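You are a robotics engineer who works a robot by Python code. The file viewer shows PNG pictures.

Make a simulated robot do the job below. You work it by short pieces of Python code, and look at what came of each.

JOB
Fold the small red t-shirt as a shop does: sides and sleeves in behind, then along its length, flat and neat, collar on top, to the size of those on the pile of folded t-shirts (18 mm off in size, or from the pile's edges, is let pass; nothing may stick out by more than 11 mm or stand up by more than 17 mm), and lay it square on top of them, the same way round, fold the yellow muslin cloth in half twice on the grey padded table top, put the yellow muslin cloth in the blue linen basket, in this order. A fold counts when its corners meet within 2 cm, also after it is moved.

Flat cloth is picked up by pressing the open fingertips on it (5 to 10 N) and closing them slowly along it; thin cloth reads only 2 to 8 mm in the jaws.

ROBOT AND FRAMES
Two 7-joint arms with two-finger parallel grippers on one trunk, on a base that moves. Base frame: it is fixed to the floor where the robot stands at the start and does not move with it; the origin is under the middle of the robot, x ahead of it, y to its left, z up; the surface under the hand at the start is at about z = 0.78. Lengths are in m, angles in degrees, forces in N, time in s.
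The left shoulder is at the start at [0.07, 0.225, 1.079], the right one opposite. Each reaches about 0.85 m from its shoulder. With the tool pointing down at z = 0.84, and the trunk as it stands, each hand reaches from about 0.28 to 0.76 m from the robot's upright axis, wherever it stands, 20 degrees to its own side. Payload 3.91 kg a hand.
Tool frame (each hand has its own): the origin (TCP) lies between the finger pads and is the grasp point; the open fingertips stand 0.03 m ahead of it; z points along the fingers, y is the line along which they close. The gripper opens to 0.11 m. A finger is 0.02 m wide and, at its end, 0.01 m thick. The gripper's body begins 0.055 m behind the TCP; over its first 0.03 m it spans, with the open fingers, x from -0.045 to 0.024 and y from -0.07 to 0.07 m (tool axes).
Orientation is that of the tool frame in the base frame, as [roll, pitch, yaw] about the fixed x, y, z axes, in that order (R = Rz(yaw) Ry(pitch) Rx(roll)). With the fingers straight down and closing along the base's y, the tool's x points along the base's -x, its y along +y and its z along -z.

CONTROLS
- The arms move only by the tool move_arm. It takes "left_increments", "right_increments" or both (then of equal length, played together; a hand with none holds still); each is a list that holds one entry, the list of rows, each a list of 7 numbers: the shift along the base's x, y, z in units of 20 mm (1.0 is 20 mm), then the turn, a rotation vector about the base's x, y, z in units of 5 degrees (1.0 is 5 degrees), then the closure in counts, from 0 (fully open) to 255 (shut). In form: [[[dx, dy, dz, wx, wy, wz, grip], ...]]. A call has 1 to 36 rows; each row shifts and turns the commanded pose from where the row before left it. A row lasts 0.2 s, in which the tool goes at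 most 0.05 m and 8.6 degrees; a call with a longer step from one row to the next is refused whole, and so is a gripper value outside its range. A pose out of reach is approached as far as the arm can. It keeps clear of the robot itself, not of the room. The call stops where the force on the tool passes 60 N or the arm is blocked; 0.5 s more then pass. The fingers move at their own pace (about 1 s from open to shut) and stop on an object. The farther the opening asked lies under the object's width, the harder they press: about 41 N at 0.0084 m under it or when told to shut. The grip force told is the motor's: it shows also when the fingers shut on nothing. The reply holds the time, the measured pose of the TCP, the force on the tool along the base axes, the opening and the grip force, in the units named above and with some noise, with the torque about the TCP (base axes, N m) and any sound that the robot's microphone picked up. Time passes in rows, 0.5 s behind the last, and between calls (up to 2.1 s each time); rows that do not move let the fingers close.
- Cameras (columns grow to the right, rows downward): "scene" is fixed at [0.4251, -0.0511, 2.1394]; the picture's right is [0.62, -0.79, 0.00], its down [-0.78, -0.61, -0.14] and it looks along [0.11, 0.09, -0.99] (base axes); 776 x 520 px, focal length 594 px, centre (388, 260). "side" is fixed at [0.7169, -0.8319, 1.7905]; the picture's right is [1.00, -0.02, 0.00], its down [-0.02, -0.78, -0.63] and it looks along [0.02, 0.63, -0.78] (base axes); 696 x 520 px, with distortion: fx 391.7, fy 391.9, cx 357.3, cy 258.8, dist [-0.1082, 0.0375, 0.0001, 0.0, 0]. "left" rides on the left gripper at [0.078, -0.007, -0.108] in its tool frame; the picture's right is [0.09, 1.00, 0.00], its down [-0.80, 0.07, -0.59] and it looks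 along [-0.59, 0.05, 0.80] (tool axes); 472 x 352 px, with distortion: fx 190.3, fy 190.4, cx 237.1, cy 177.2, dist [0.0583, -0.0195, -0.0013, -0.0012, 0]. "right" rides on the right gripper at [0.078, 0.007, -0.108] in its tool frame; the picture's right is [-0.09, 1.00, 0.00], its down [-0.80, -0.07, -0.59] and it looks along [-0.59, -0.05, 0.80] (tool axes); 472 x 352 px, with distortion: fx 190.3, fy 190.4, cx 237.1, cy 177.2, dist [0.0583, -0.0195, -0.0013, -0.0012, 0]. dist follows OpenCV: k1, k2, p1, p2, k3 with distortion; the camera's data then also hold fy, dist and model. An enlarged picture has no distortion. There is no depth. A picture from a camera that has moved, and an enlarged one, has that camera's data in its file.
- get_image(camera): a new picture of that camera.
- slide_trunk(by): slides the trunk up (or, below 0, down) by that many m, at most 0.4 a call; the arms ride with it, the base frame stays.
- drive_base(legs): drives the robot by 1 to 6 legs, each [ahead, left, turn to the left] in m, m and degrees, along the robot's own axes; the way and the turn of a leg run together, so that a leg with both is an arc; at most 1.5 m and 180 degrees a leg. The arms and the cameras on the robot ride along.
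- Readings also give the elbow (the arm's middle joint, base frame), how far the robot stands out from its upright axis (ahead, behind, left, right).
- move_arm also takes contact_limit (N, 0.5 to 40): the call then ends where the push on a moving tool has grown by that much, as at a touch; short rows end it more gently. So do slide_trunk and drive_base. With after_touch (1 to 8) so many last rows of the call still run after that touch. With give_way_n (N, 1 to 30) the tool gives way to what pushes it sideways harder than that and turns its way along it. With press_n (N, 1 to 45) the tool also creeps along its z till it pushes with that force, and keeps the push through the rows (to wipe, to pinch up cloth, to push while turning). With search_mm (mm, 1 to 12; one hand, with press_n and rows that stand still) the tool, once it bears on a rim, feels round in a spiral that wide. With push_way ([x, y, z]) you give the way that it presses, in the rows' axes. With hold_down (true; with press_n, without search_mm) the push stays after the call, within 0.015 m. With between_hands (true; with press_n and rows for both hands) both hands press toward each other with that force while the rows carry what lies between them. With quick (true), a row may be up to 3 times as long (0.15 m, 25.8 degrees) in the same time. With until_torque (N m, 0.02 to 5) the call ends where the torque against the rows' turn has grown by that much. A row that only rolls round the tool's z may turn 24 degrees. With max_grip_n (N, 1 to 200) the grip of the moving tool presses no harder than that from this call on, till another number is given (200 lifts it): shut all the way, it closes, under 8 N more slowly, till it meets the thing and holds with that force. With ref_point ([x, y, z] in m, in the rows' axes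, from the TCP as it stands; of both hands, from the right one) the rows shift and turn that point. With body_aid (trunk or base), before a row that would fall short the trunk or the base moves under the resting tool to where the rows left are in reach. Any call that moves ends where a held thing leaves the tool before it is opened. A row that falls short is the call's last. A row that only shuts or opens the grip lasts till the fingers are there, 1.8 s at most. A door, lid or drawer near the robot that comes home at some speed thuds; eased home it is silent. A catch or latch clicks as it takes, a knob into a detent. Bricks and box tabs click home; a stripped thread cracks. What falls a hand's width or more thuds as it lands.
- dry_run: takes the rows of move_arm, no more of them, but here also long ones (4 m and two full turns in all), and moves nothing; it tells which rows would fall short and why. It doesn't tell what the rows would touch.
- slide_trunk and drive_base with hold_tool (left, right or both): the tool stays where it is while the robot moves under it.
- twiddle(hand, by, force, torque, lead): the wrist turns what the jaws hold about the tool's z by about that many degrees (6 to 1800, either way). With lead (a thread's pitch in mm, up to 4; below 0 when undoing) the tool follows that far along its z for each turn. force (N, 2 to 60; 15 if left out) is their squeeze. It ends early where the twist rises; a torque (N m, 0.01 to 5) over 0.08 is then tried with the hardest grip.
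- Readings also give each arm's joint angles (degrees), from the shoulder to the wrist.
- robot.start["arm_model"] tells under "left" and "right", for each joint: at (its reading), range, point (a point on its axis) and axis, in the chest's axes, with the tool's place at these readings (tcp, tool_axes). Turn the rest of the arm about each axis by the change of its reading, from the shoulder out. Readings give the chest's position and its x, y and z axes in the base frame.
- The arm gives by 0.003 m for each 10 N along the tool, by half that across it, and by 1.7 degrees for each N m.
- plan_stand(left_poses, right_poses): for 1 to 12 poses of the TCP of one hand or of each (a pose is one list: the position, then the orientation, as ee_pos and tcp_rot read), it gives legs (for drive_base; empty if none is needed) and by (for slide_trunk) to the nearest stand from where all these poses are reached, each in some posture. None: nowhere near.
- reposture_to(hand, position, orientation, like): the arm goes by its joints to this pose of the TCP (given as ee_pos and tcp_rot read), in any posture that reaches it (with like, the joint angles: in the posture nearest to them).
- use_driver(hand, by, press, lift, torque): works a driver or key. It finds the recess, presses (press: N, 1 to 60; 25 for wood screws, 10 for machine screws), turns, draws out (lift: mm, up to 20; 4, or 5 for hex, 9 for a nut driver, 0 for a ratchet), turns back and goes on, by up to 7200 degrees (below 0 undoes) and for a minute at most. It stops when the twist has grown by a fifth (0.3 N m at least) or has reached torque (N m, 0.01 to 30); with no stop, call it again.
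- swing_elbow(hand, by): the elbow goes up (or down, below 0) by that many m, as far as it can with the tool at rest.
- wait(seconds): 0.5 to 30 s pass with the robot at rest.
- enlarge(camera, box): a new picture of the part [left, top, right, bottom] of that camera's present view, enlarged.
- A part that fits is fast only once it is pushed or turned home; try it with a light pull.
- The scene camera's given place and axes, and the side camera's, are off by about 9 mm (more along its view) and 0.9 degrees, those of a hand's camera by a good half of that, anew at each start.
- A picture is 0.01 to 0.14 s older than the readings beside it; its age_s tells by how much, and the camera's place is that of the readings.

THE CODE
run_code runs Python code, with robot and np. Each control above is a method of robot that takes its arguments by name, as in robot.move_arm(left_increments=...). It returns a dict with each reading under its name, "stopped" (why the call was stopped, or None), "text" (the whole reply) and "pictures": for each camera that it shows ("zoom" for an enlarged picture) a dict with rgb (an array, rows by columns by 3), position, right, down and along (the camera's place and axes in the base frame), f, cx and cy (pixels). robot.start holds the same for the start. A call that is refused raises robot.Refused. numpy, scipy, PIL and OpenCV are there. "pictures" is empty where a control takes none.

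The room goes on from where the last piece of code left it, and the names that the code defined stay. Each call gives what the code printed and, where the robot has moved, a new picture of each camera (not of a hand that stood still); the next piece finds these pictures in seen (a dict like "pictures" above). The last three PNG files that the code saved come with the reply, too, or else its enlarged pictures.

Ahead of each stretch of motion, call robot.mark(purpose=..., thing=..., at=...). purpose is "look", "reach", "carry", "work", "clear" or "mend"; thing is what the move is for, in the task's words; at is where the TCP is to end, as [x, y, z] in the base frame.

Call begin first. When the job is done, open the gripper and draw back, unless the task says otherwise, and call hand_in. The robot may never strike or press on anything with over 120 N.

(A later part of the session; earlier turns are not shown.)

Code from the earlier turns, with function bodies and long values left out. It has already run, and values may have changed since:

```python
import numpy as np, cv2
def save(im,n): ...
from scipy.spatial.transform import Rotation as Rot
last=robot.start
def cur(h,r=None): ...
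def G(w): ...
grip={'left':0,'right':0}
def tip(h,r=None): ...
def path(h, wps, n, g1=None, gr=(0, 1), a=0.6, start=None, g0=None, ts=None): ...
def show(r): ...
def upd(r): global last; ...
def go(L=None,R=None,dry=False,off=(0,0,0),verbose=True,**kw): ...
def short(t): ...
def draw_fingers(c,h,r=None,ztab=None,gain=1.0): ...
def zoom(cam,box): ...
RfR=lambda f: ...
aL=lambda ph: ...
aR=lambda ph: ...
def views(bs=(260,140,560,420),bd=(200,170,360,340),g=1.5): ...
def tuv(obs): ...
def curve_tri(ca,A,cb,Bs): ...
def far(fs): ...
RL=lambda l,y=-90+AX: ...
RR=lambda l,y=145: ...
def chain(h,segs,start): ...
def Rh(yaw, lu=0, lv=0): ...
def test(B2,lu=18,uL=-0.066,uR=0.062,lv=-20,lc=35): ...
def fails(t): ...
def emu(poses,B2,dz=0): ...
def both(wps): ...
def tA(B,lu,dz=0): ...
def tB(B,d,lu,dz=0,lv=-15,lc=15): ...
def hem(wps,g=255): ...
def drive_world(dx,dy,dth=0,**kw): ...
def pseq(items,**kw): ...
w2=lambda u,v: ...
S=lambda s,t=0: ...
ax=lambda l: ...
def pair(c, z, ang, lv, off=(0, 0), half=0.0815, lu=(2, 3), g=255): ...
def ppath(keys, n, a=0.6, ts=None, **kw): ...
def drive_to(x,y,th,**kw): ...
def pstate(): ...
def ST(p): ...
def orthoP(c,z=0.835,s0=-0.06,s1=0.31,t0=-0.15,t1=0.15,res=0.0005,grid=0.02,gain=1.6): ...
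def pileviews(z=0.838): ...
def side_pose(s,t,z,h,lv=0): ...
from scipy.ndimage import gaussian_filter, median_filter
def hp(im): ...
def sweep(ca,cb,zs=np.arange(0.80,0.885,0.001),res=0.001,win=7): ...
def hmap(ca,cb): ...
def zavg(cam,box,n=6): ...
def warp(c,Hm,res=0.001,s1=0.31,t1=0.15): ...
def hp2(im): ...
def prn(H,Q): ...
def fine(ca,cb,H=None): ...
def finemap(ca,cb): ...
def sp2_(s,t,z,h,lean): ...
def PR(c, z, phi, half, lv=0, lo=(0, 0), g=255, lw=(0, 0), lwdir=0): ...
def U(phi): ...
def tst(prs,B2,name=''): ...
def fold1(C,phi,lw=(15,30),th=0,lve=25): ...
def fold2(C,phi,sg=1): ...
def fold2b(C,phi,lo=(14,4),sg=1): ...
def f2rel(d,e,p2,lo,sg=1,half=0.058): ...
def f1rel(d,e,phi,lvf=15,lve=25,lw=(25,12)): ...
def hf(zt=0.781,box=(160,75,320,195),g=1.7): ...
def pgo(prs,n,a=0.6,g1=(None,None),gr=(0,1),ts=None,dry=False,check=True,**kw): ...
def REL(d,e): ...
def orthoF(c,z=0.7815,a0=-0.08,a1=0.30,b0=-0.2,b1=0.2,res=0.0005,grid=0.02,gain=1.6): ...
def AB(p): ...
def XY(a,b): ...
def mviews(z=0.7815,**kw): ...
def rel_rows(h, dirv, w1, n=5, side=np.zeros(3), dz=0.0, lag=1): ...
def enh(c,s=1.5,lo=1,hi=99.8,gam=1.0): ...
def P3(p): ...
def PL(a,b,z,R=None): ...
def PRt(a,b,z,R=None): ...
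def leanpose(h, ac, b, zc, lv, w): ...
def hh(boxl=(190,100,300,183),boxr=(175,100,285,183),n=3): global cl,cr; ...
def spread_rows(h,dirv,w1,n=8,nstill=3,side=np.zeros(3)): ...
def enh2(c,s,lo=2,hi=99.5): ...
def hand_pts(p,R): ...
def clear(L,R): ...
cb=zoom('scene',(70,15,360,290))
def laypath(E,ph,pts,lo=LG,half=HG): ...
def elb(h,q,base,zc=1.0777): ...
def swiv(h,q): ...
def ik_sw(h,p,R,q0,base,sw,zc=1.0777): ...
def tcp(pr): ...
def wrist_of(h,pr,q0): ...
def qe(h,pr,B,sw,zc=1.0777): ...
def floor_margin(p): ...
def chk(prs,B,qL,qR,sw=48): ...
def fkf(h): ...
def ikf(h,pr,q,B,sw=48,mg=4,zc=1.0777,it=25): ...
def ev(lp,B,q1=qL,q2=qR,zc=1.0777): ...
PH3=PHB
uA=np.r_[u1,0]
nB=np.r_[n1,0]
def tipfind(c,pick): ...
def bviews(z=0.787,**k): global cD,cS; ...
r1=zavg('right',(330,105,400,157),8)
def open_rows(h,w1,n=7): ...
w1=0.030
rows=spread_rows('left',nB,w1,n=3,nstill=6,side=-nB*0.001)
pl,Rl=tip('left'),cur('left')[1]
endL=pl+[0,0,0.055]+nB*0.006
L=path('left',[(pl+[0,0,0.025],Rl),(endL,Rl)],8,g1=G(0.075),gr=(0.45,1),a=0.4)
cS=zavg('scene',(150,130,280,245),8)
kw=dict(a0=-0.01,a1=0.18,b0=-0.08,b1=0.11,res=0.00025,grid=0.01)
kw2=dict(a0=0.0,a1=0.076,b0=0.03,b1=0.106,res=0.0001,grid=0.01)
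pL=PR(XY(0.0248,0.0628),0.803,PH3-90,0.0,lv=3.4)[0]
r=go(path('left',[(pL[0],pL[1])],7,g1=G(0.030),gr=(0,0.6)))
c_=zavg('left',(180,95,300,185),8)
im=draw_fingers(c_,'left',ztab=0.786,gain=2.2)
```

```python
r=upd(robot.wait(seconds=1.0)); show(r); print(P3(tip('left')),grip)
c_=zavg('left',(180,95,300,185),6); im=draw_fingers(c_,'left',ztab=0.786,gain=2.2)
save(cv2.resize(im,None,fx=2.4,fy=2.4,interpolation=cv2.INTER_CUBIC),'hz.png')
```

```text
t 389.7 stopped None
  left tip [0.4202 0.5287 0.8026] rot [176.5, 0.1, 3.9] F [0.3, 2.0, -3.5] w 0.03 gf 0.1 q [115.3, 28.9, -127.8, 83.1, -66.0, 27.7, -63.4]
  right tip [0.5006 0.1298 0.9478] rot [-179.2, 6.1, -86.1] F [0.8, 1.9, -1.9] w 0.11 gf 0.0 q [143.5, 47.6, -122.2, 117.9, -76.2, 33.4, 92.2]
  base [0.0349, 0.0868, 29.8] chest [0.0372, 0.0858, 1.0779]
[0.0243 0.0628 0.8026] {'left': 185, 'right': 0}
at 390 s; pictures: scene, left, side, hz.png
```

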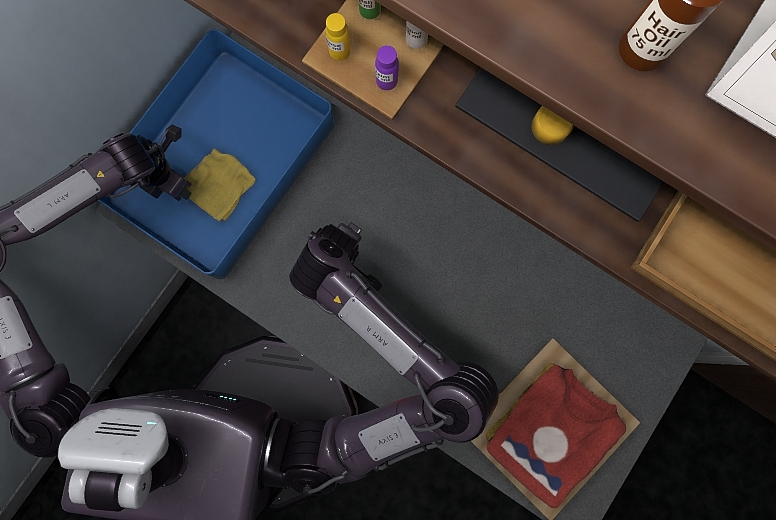

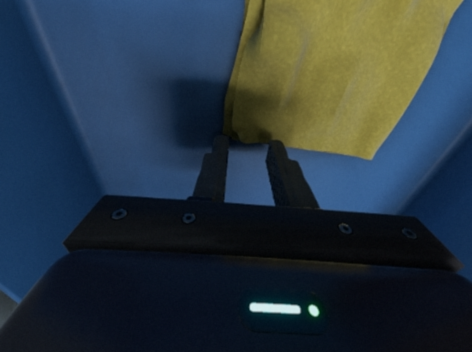

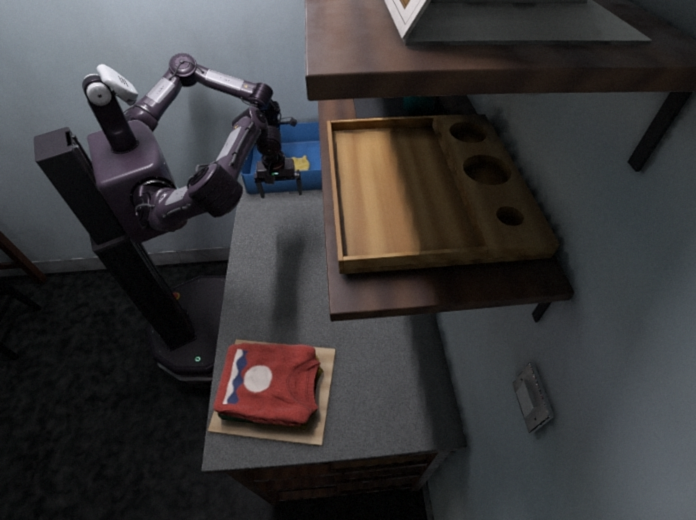

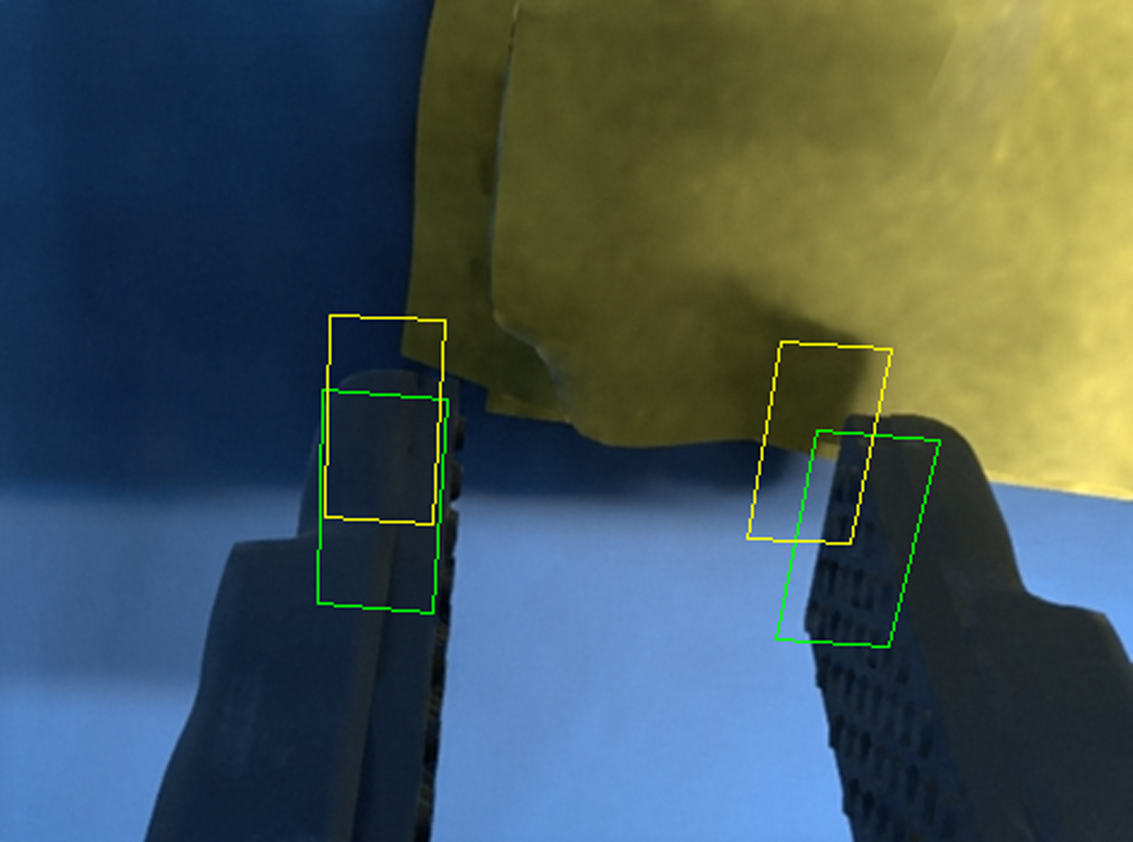

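```python
w1=0.0245
rows=spread_rows('left',-nB,w1,n=1,nstill=6,side=nB*0.0006)
rows[0][0][:3]=[float(v) for v in (uA*0.0004+np.array([0,0,-0.005]))/0.02]
print(np.round(rows[0],3))
robot.mark(purpose='mend',thing='yellow muslin cloth',at=[float(v) for v in tip('left')+nB*0.003+[0,0,0.014]])
r=upd(robot.move_arm(left_increments=rows,press_n=4.5,push_way=[0,0,-1],max_grip_n=200)); grip['left']=G(w1); show(r)
print(P3(tip('left')), r['left_ft_torque'],last['left_elbow'])
c_=zavg('left',(180,95,300,185),8); im=draw_fingers(c_,'left',ztab=0.786,gain=2.4)
save(cv2.resize(im,None,fx=2.4,fy=2.4,interpolation=cv2.INTER_CUBIC),'hz.png')
cS=zavg('scene',(150,130,280,245),8); kw=dict(a0=-0.01,a1=0.18,b0=-0.08,b1=0.11,res=0.00025,grid=0.01)
save(np.hstack([orthoF(cS,0.788,gain=1.5,**kw)[:760],orthoF(c_,0.787,gain=2.0,**kw2)[:760]]),'c.png')
```

```text
[[  0.02    0.001  -0.25    0.      0.      0.    185.   ]
 [  0.     -0.     -0.      0.      0.      0.    185.   ]
 [ -0.      0.      0.      0.      0.      0.    185.   ]
 [ -0.      0.      0.      0.      0.      0.    185.   ]
 [ -0.      0.      0.      0.      0.      0.    185.   ]
 [ -0.      0.      0.      0.      0.      0.    185.   ]
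 [ -0.      0.      0.      0.      0.      0.    198.   ]
 [ -0.012   0.167   0.      0.      0.      0.    198.   ]
 [ -0.      0.      0.      0.      0.      0.    198.   ]]
t 392.1 stopped None
  left tip [0.4209 0.5312 0.787 ] rot [176.4, -0.2, 3.8] F [3.7, -0.4, 2.7] w 0.0242 gf 0.6 q [113.3, 29.0, -128.1, 82.3, -64.4, 26.5, -63.8]
  right tip [0.5006 0.1293 0.9478] rot [-179.2, 6.1, -86.1] F [0.9, 1.8, -1.8] w 0.11 gf 0.0 q [143.4, 47.6, -122.3, 117.8, -76.2, 33.4, 92.1]
  base [0.0349, 0.0868, 29.8] chest [0.0367, 0.0851, 1.0779]
[0.0253 0.0653 0.787 ] [-0.34, 0.44, 0.07] [0.136, 0.554, 1.174]
at 392 s; pictures: scene, left, side, hz.png, c.png
```

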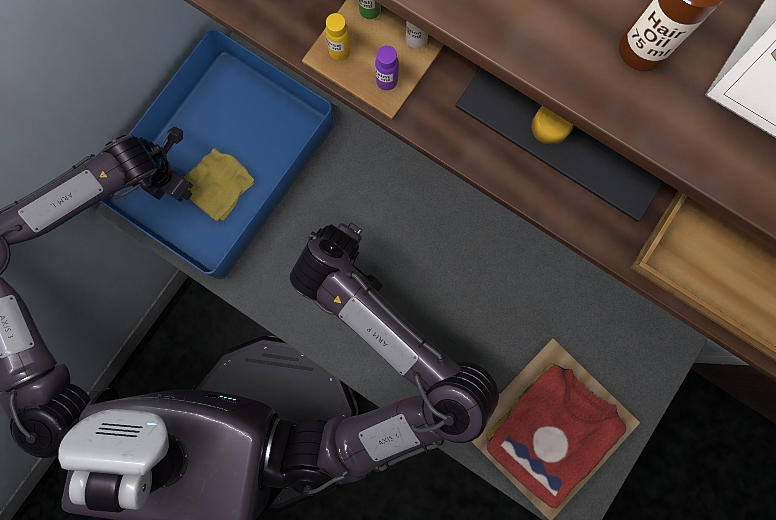

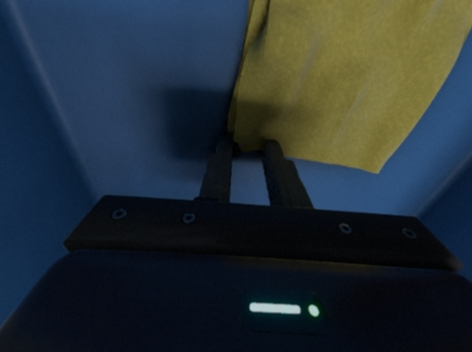

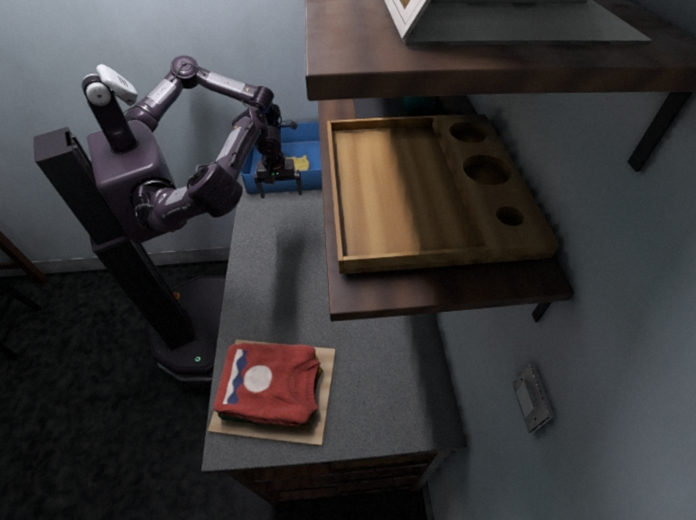

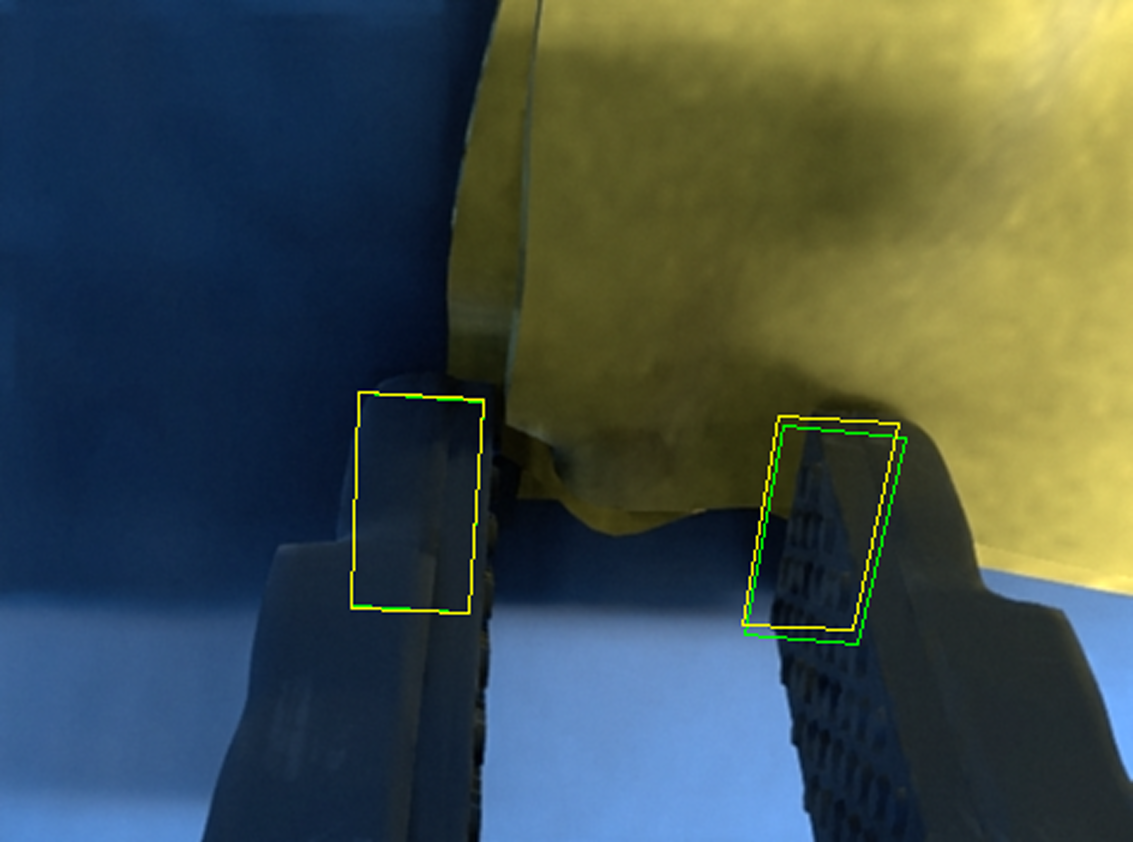

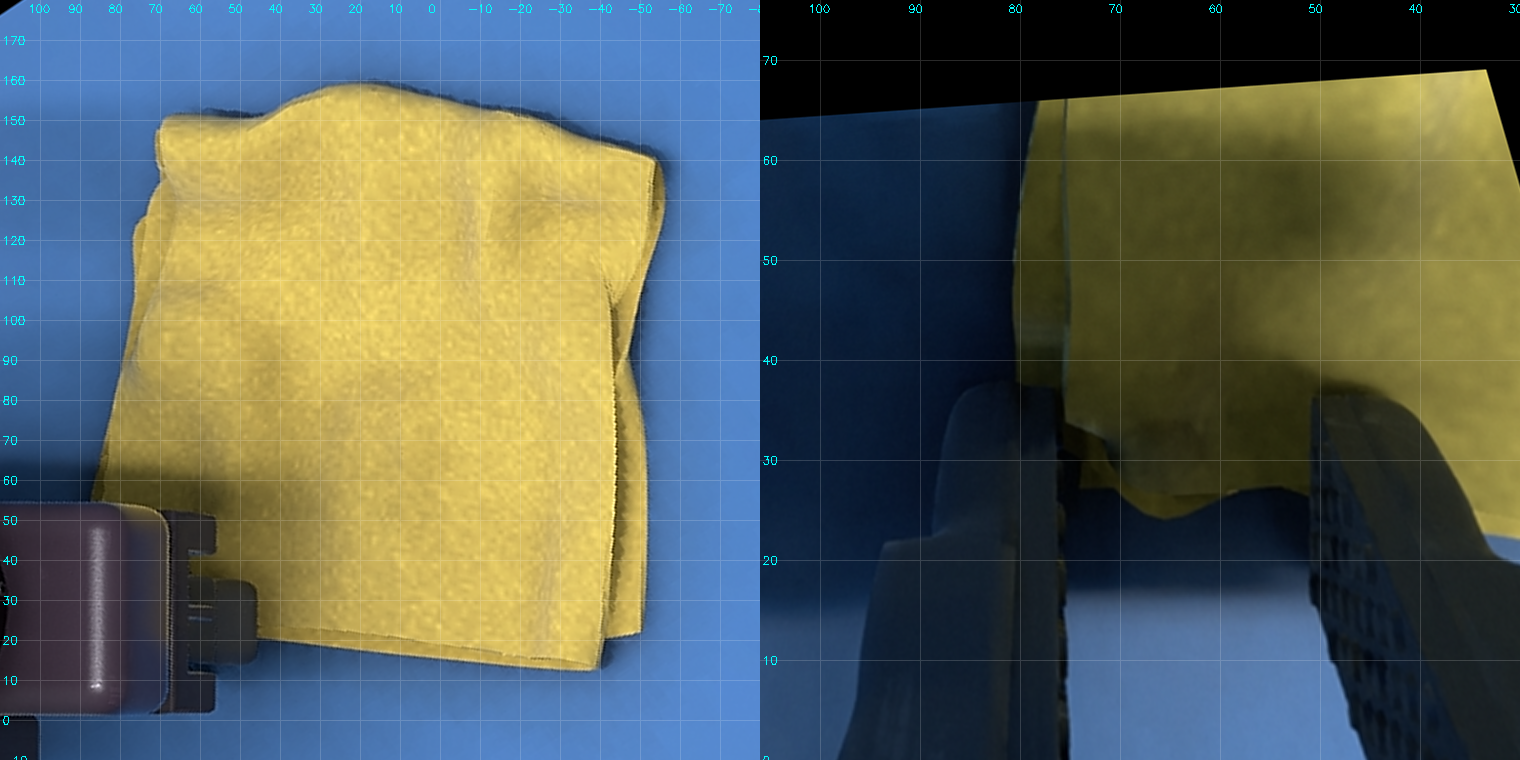

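```python
o=orthoF(r1,0.797,a0=0.005,a1=0.075,b0=-0.07,b1=-0.03,res=0.00007,grid=0.01,gain=1.2)
g=cv2.cvtColor(o,cv2.COLOR_RGB2GRAY).astype(np.float32); hpf=np.clip(128+10*(gaussian_filter(g,1.5)-gaussian_filter(g,18)),0,255).astype(np.uint8)
save(np.hstack([o,np.dstack([hpf]*3)]),'a.png')
c3=zavg('left',(222,125,276,165),12)
save(cv2.resize(np.clip(255*(c3['rgb']/255*3.0)**0.8,0,255).astype(np.uint8),None,fx=2.4,fy=2.4,interpolation=cv2.INTER_CUBIC),'b.png')
print(np.round(P3(np.array(r1['position'])),3))
```

```text
[ 0.112 -0.135  0.918]
at 392 s; pictures: a.png, b.png
```

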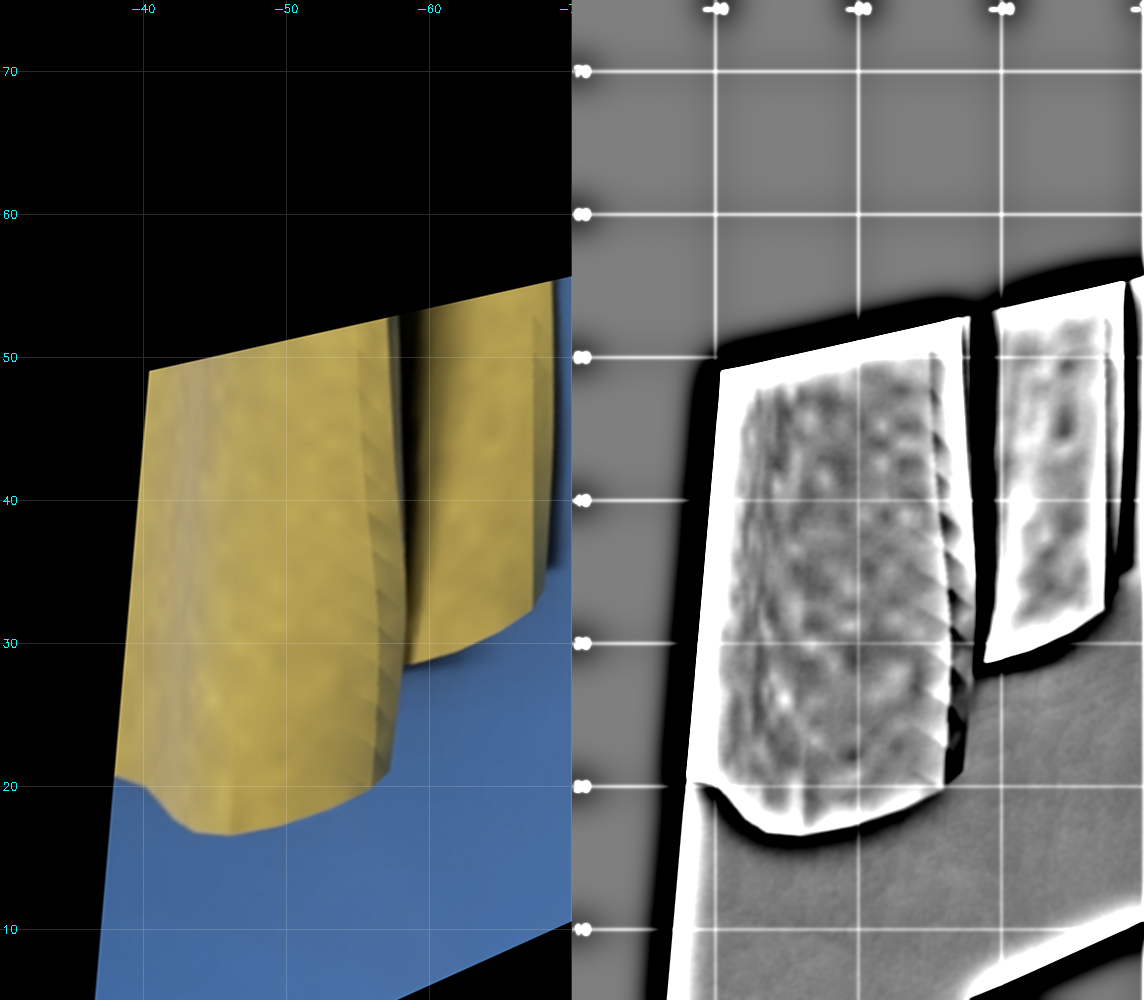

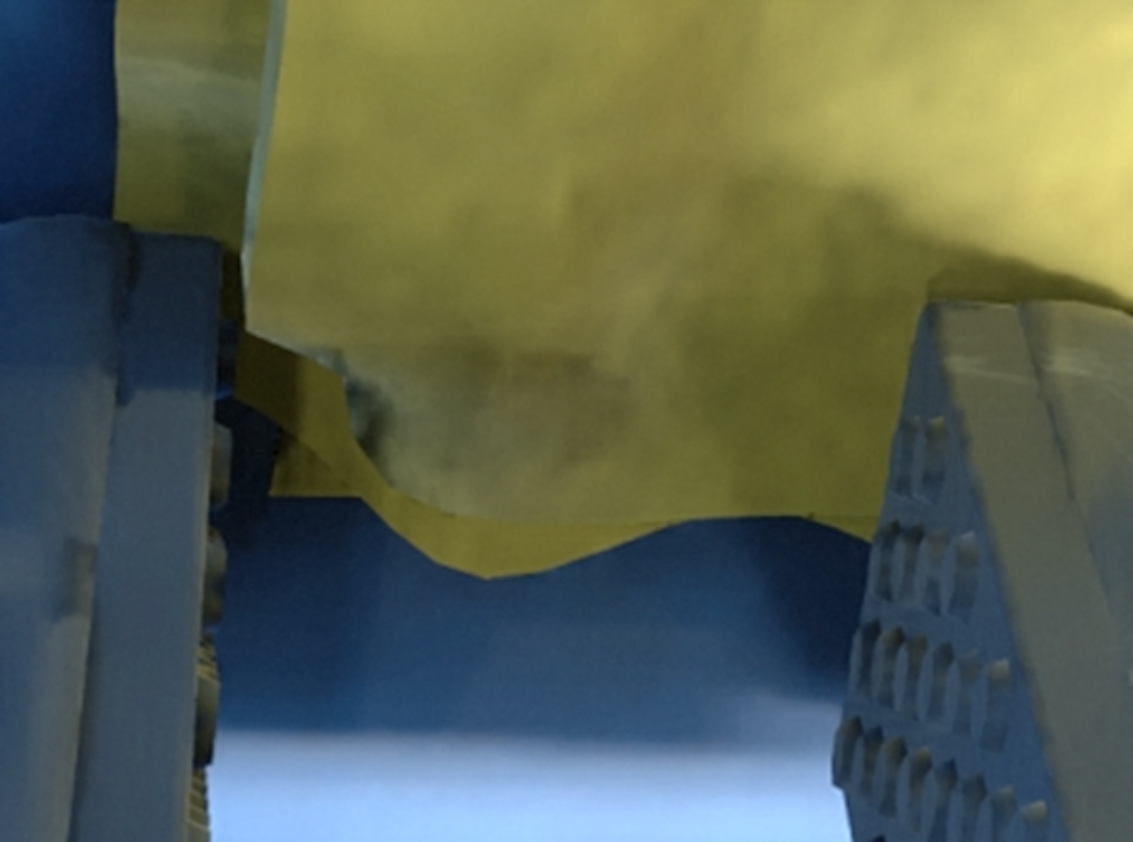

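```python
pl,Rl=tip('left'),cur('left')[1]
endL=pl+[0,0,0.035]
L=path('left',[(endL,Rl)],6,g1=G(0.05),gr=(0.55,1),a=0.4)
robot.mark(purpose='clear',thing='yellow muslin cloth',at=[float(v) for v in endL+[0,0,0.03]])
r=go(L); print(P3(tip('left')),last['left_elbow'])
c_prev=c_
c_=zavg('left',(200,85,290,153),10); 
save(cv2.resize(np.clip(c_['rgb']*2.4,0,255).astype(np.uint8),None,fx=2.4,fy=2.4,interpolation=cv2.INTER_CUBIC),'hz.png')
cS=zavg('scene',(150,130,280,245),8)
save(np.hstack([orthoF(cS,0.788,gain=1.5,**kw)[:760],orthoF(c_,0.787,gain=2.2,**kw2)[:760]]),'c.png')
print(P3(np.array(c_['position'])))
```

```text
t 393.7 stopped None
  left tip [0.42   0.5318 0.8189] rot [176.4, 0.1, 3.9] F [2.1, 0.9, -2.2] w 0.0499 gf 0.0 q [116.8, 29.1, -127.3, 82.6, -67.9, 29.1, -64.6]
  right tip [0.5006 0.1293 0.9479] rot [-179.2, 6.1, -86.1] F [1.0, 1.2, -2.2] w 0.11 gf 0.0 q [143.5, 47.7, -122.3, 118.0, -76.3, 33.4, 92.1]
  base [0.0349, 0.0868, 29.8] chest [0.0372, 0.0858, 1.0779]
[0.0244 0.066  0.8189] [0.13, 0.551, 1.189]
[0.0975 0.0864 0.9509]
at 394 s; pictures: scene, left, side, hz.png, c.png
```

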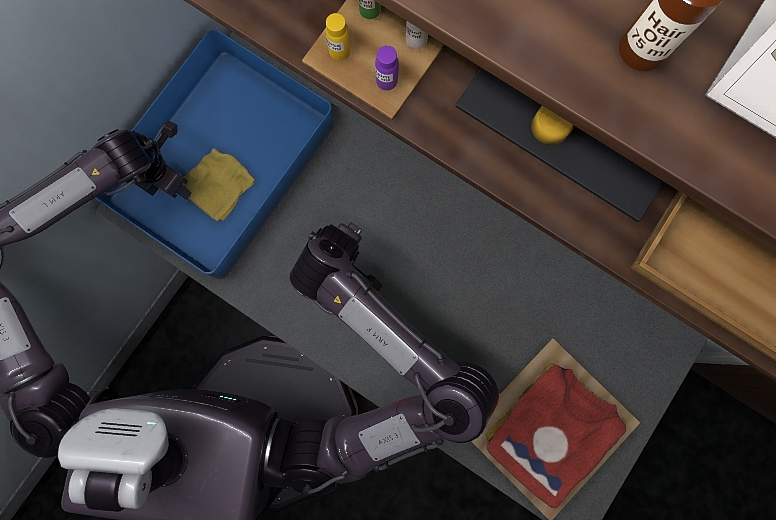

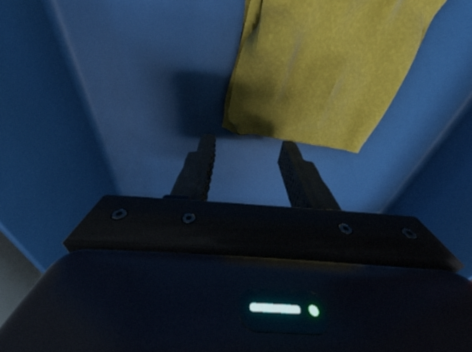

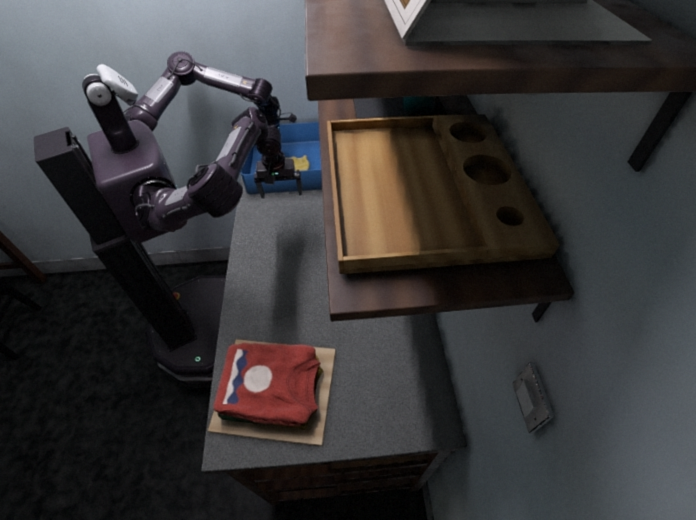

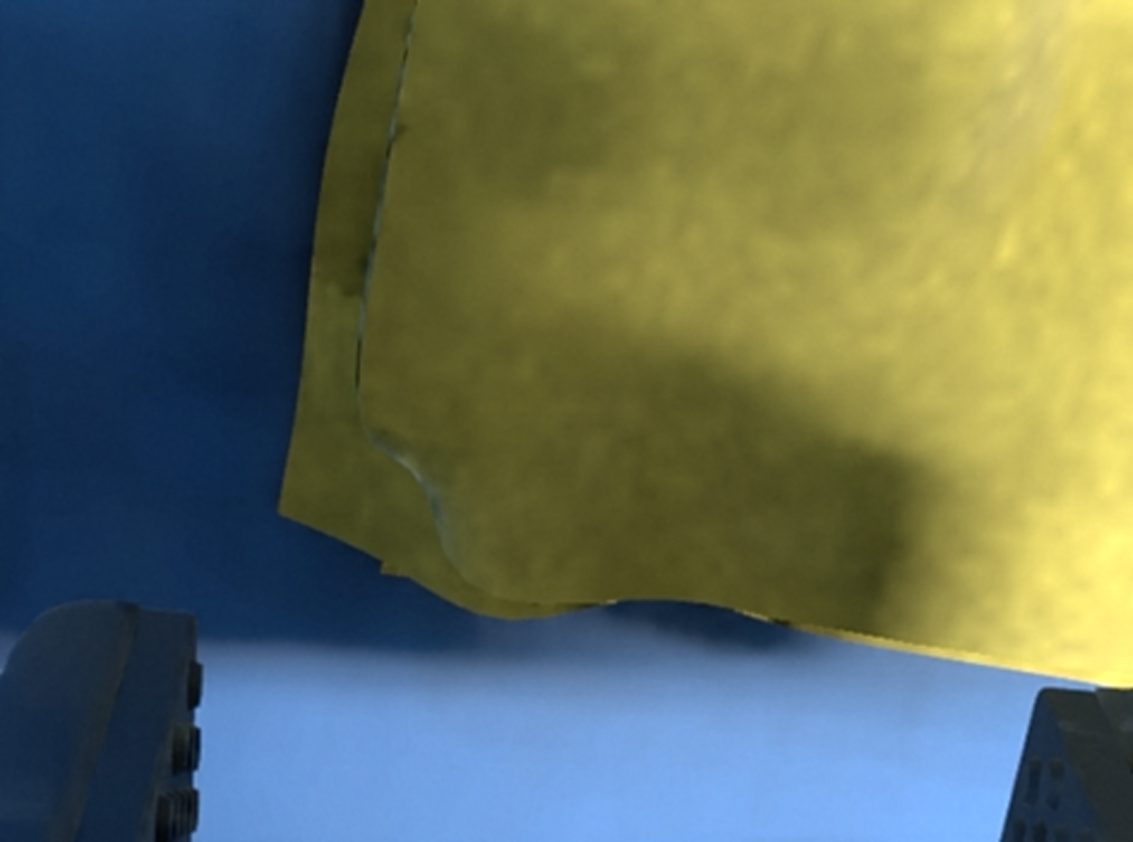

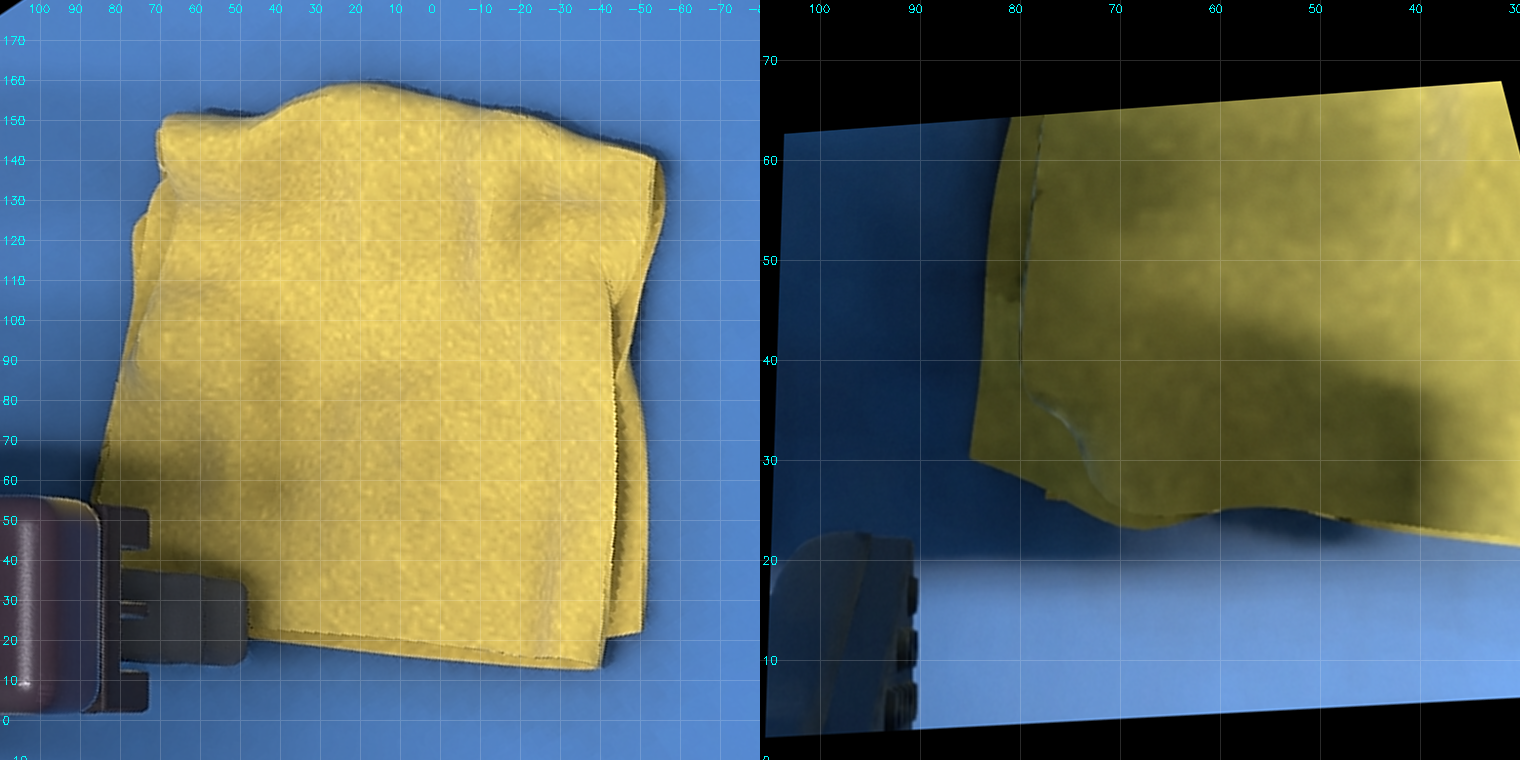

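```python
pl,Rl=tip('left'),cur('left')[1]
Re=Rot.from_euler('xyz',[180,0,15],degrees=True); pe=np.array([0.35,0.43,0.99])
L=path('left',[(pl+[-0.005,-0.015,0.08],Rl),(pe,Re)],11,g1=0,gr=(0,0.7),a=0.5)
B=tuple(last['robot x, y, heading']); q1=np.array(last['left_joint angles']); cl=[]
for l in L:
    q1,e1,El=ikf('left',l,q1,B); cl.append(round(float(0.657+0.068*El[0]-El[1]-0.083),3))
t=go(L,dry=True); print(short(t),cl)
if not fails(t) and min(cl)>0.025:
    robot.mark(purpose='clear',thing='yellow muslin cloth',at=[float(v) for v in pe+[0,0,0.03]])
    r=go(L); print(last['left_elbow'])
    cS=zavg('scene',(150,130,280,245),10); cZ=zavg('scene',(160,160,220,205),12)
    save(np.hstack([orthoF(cS,0.788,gain=1.5,**kw)[:760],orthoF(cZ,0.787,gain=1.7,**kw2)[:760]]),'c.png')
```

```text
OK [0.03, 0.033, 0.036, 0.039, 0.043, 0.047, 0.05, 0.053, 0.057, 0.059, 0.061]
t 396.4 stopped None
  left tip [0.3499 0.4301 0.9907] rot [-179.8, 0.0, 14.8] F [0.3, 1.6, -1.6] w 0.11 gf 0.0 q [148.2, 27.7, -125.8, 105.6, -73.9, 46.4, -36.8]
  right tip [0.5007 0.1292 0.948 ] rot [-179.2, 6.1, -86.1] F [2.3, 2.3, -1.3] w 0.11 gf 0.2 q [143.5, 47.6, -122.3, 117.8, -76.3, 33.4, 92.0]
  base [0.0349, 0.0868, 29.8] chest [0.0365, 0.0852, 1.0775]
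[0.053, 0.499, 1.304]
at 396 s; pictures: scene, left, side, c.png
```

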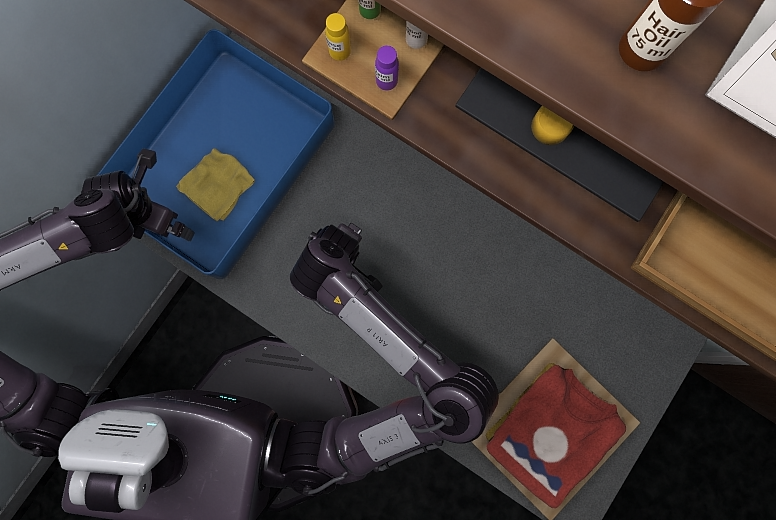

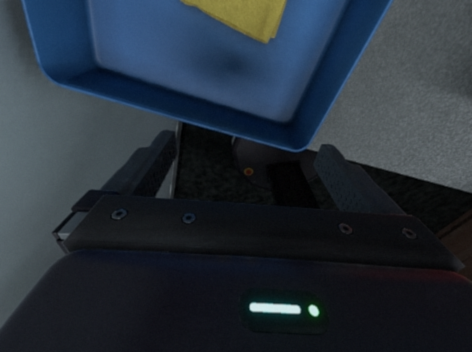

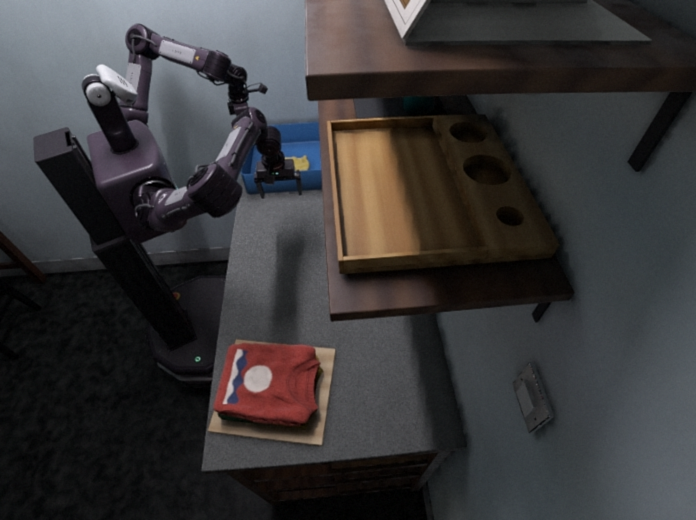

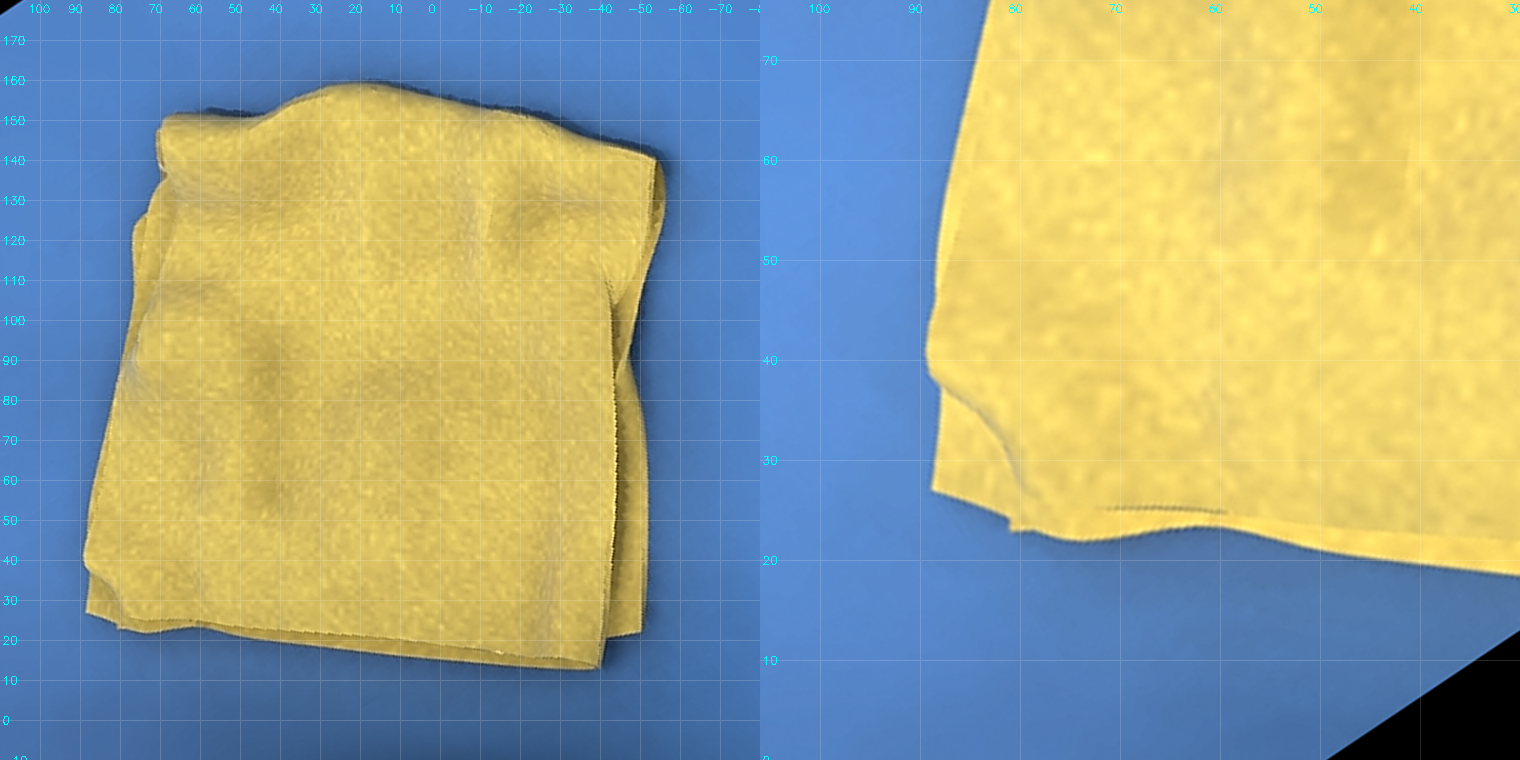

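```python
p1=zavg('scene',(440,330,680,520),4); p2=zavg('side',(195,325,355,455),4)
h_=min(p1['rgb'].shape[0],p2['rgb'].shape[0])
save(np.hstack([np.clip(p1['rgb'][:h_]*1.5,0,255),np.clip(p2['rgb'][:h_]*1.7,0,255)]).astype(np.uint8),'a.png')
cb2=zoom('scene',(70,15,360,290))
save(np.hstack([np.clip(cb['rgb']*1.4,0,255),np.clip(cb2['rgb']*1.4,0,255)]).astype(np.uint8),'b.png')
ll=zavg('left',(165,0,305,60),8); save(cv2.resize(np.clip(ll['rgb']*1.8,0,255).astype(np.uint8),None,fx=2.4,fy=2.4,interpolation=cv2.INTER_CUBIC),'c.png')
```

```text
at 396 s; pictures: a.png, b.png, c.png
```

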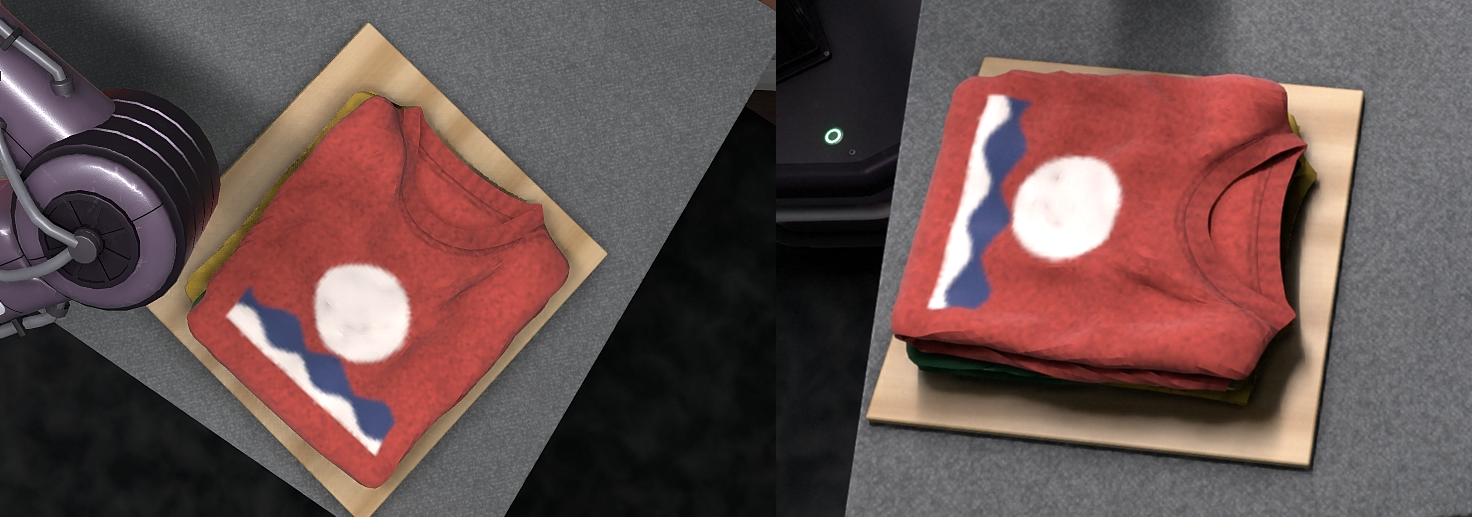

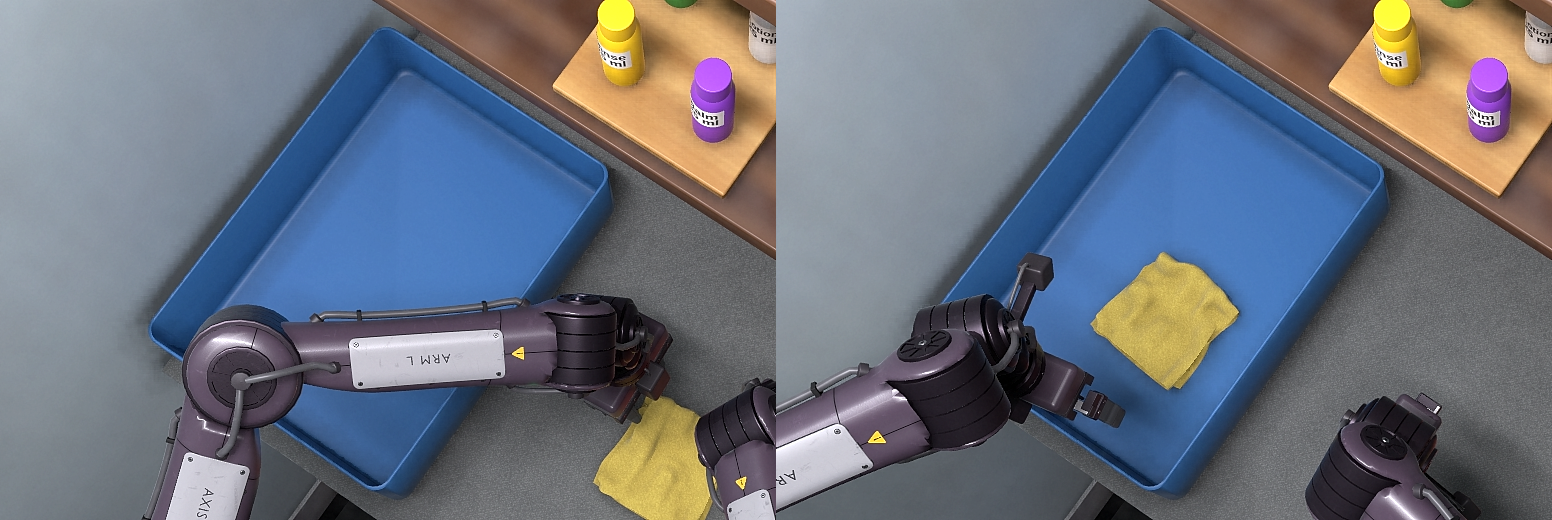

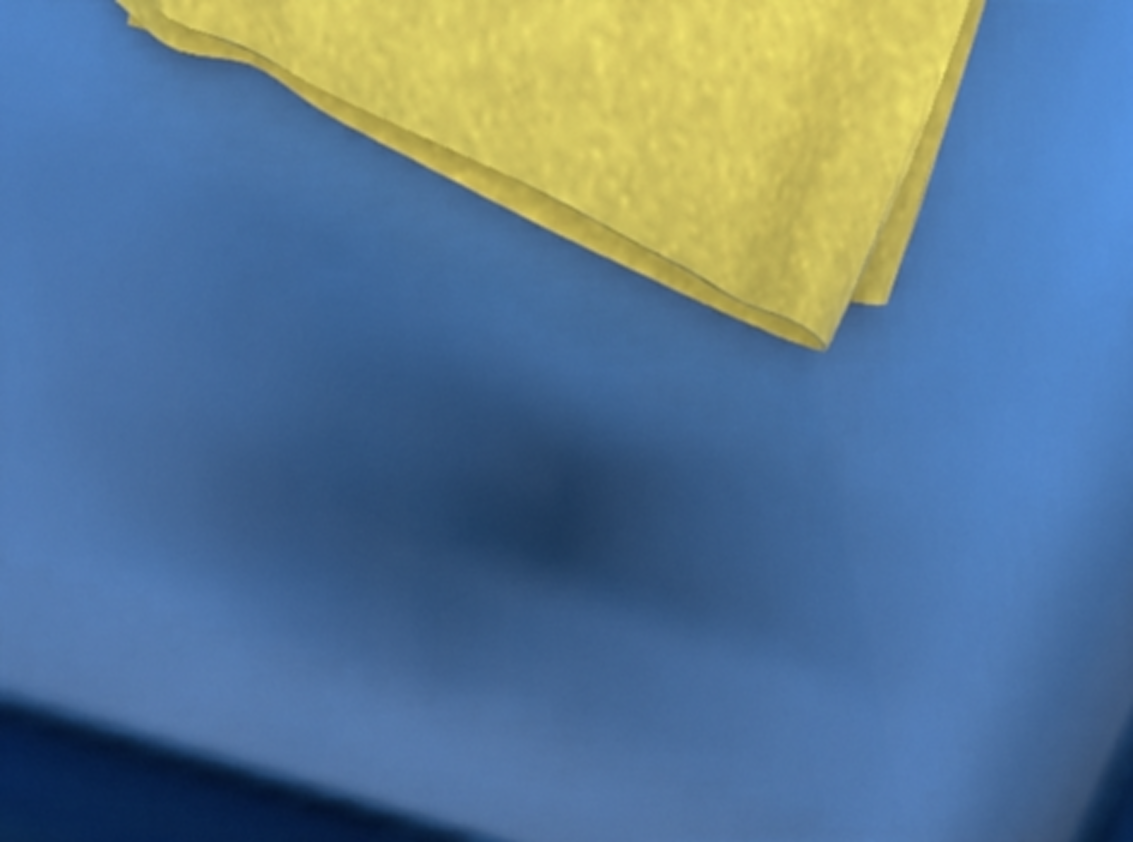

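Request:
hand_in()

```text
Handed in.
```

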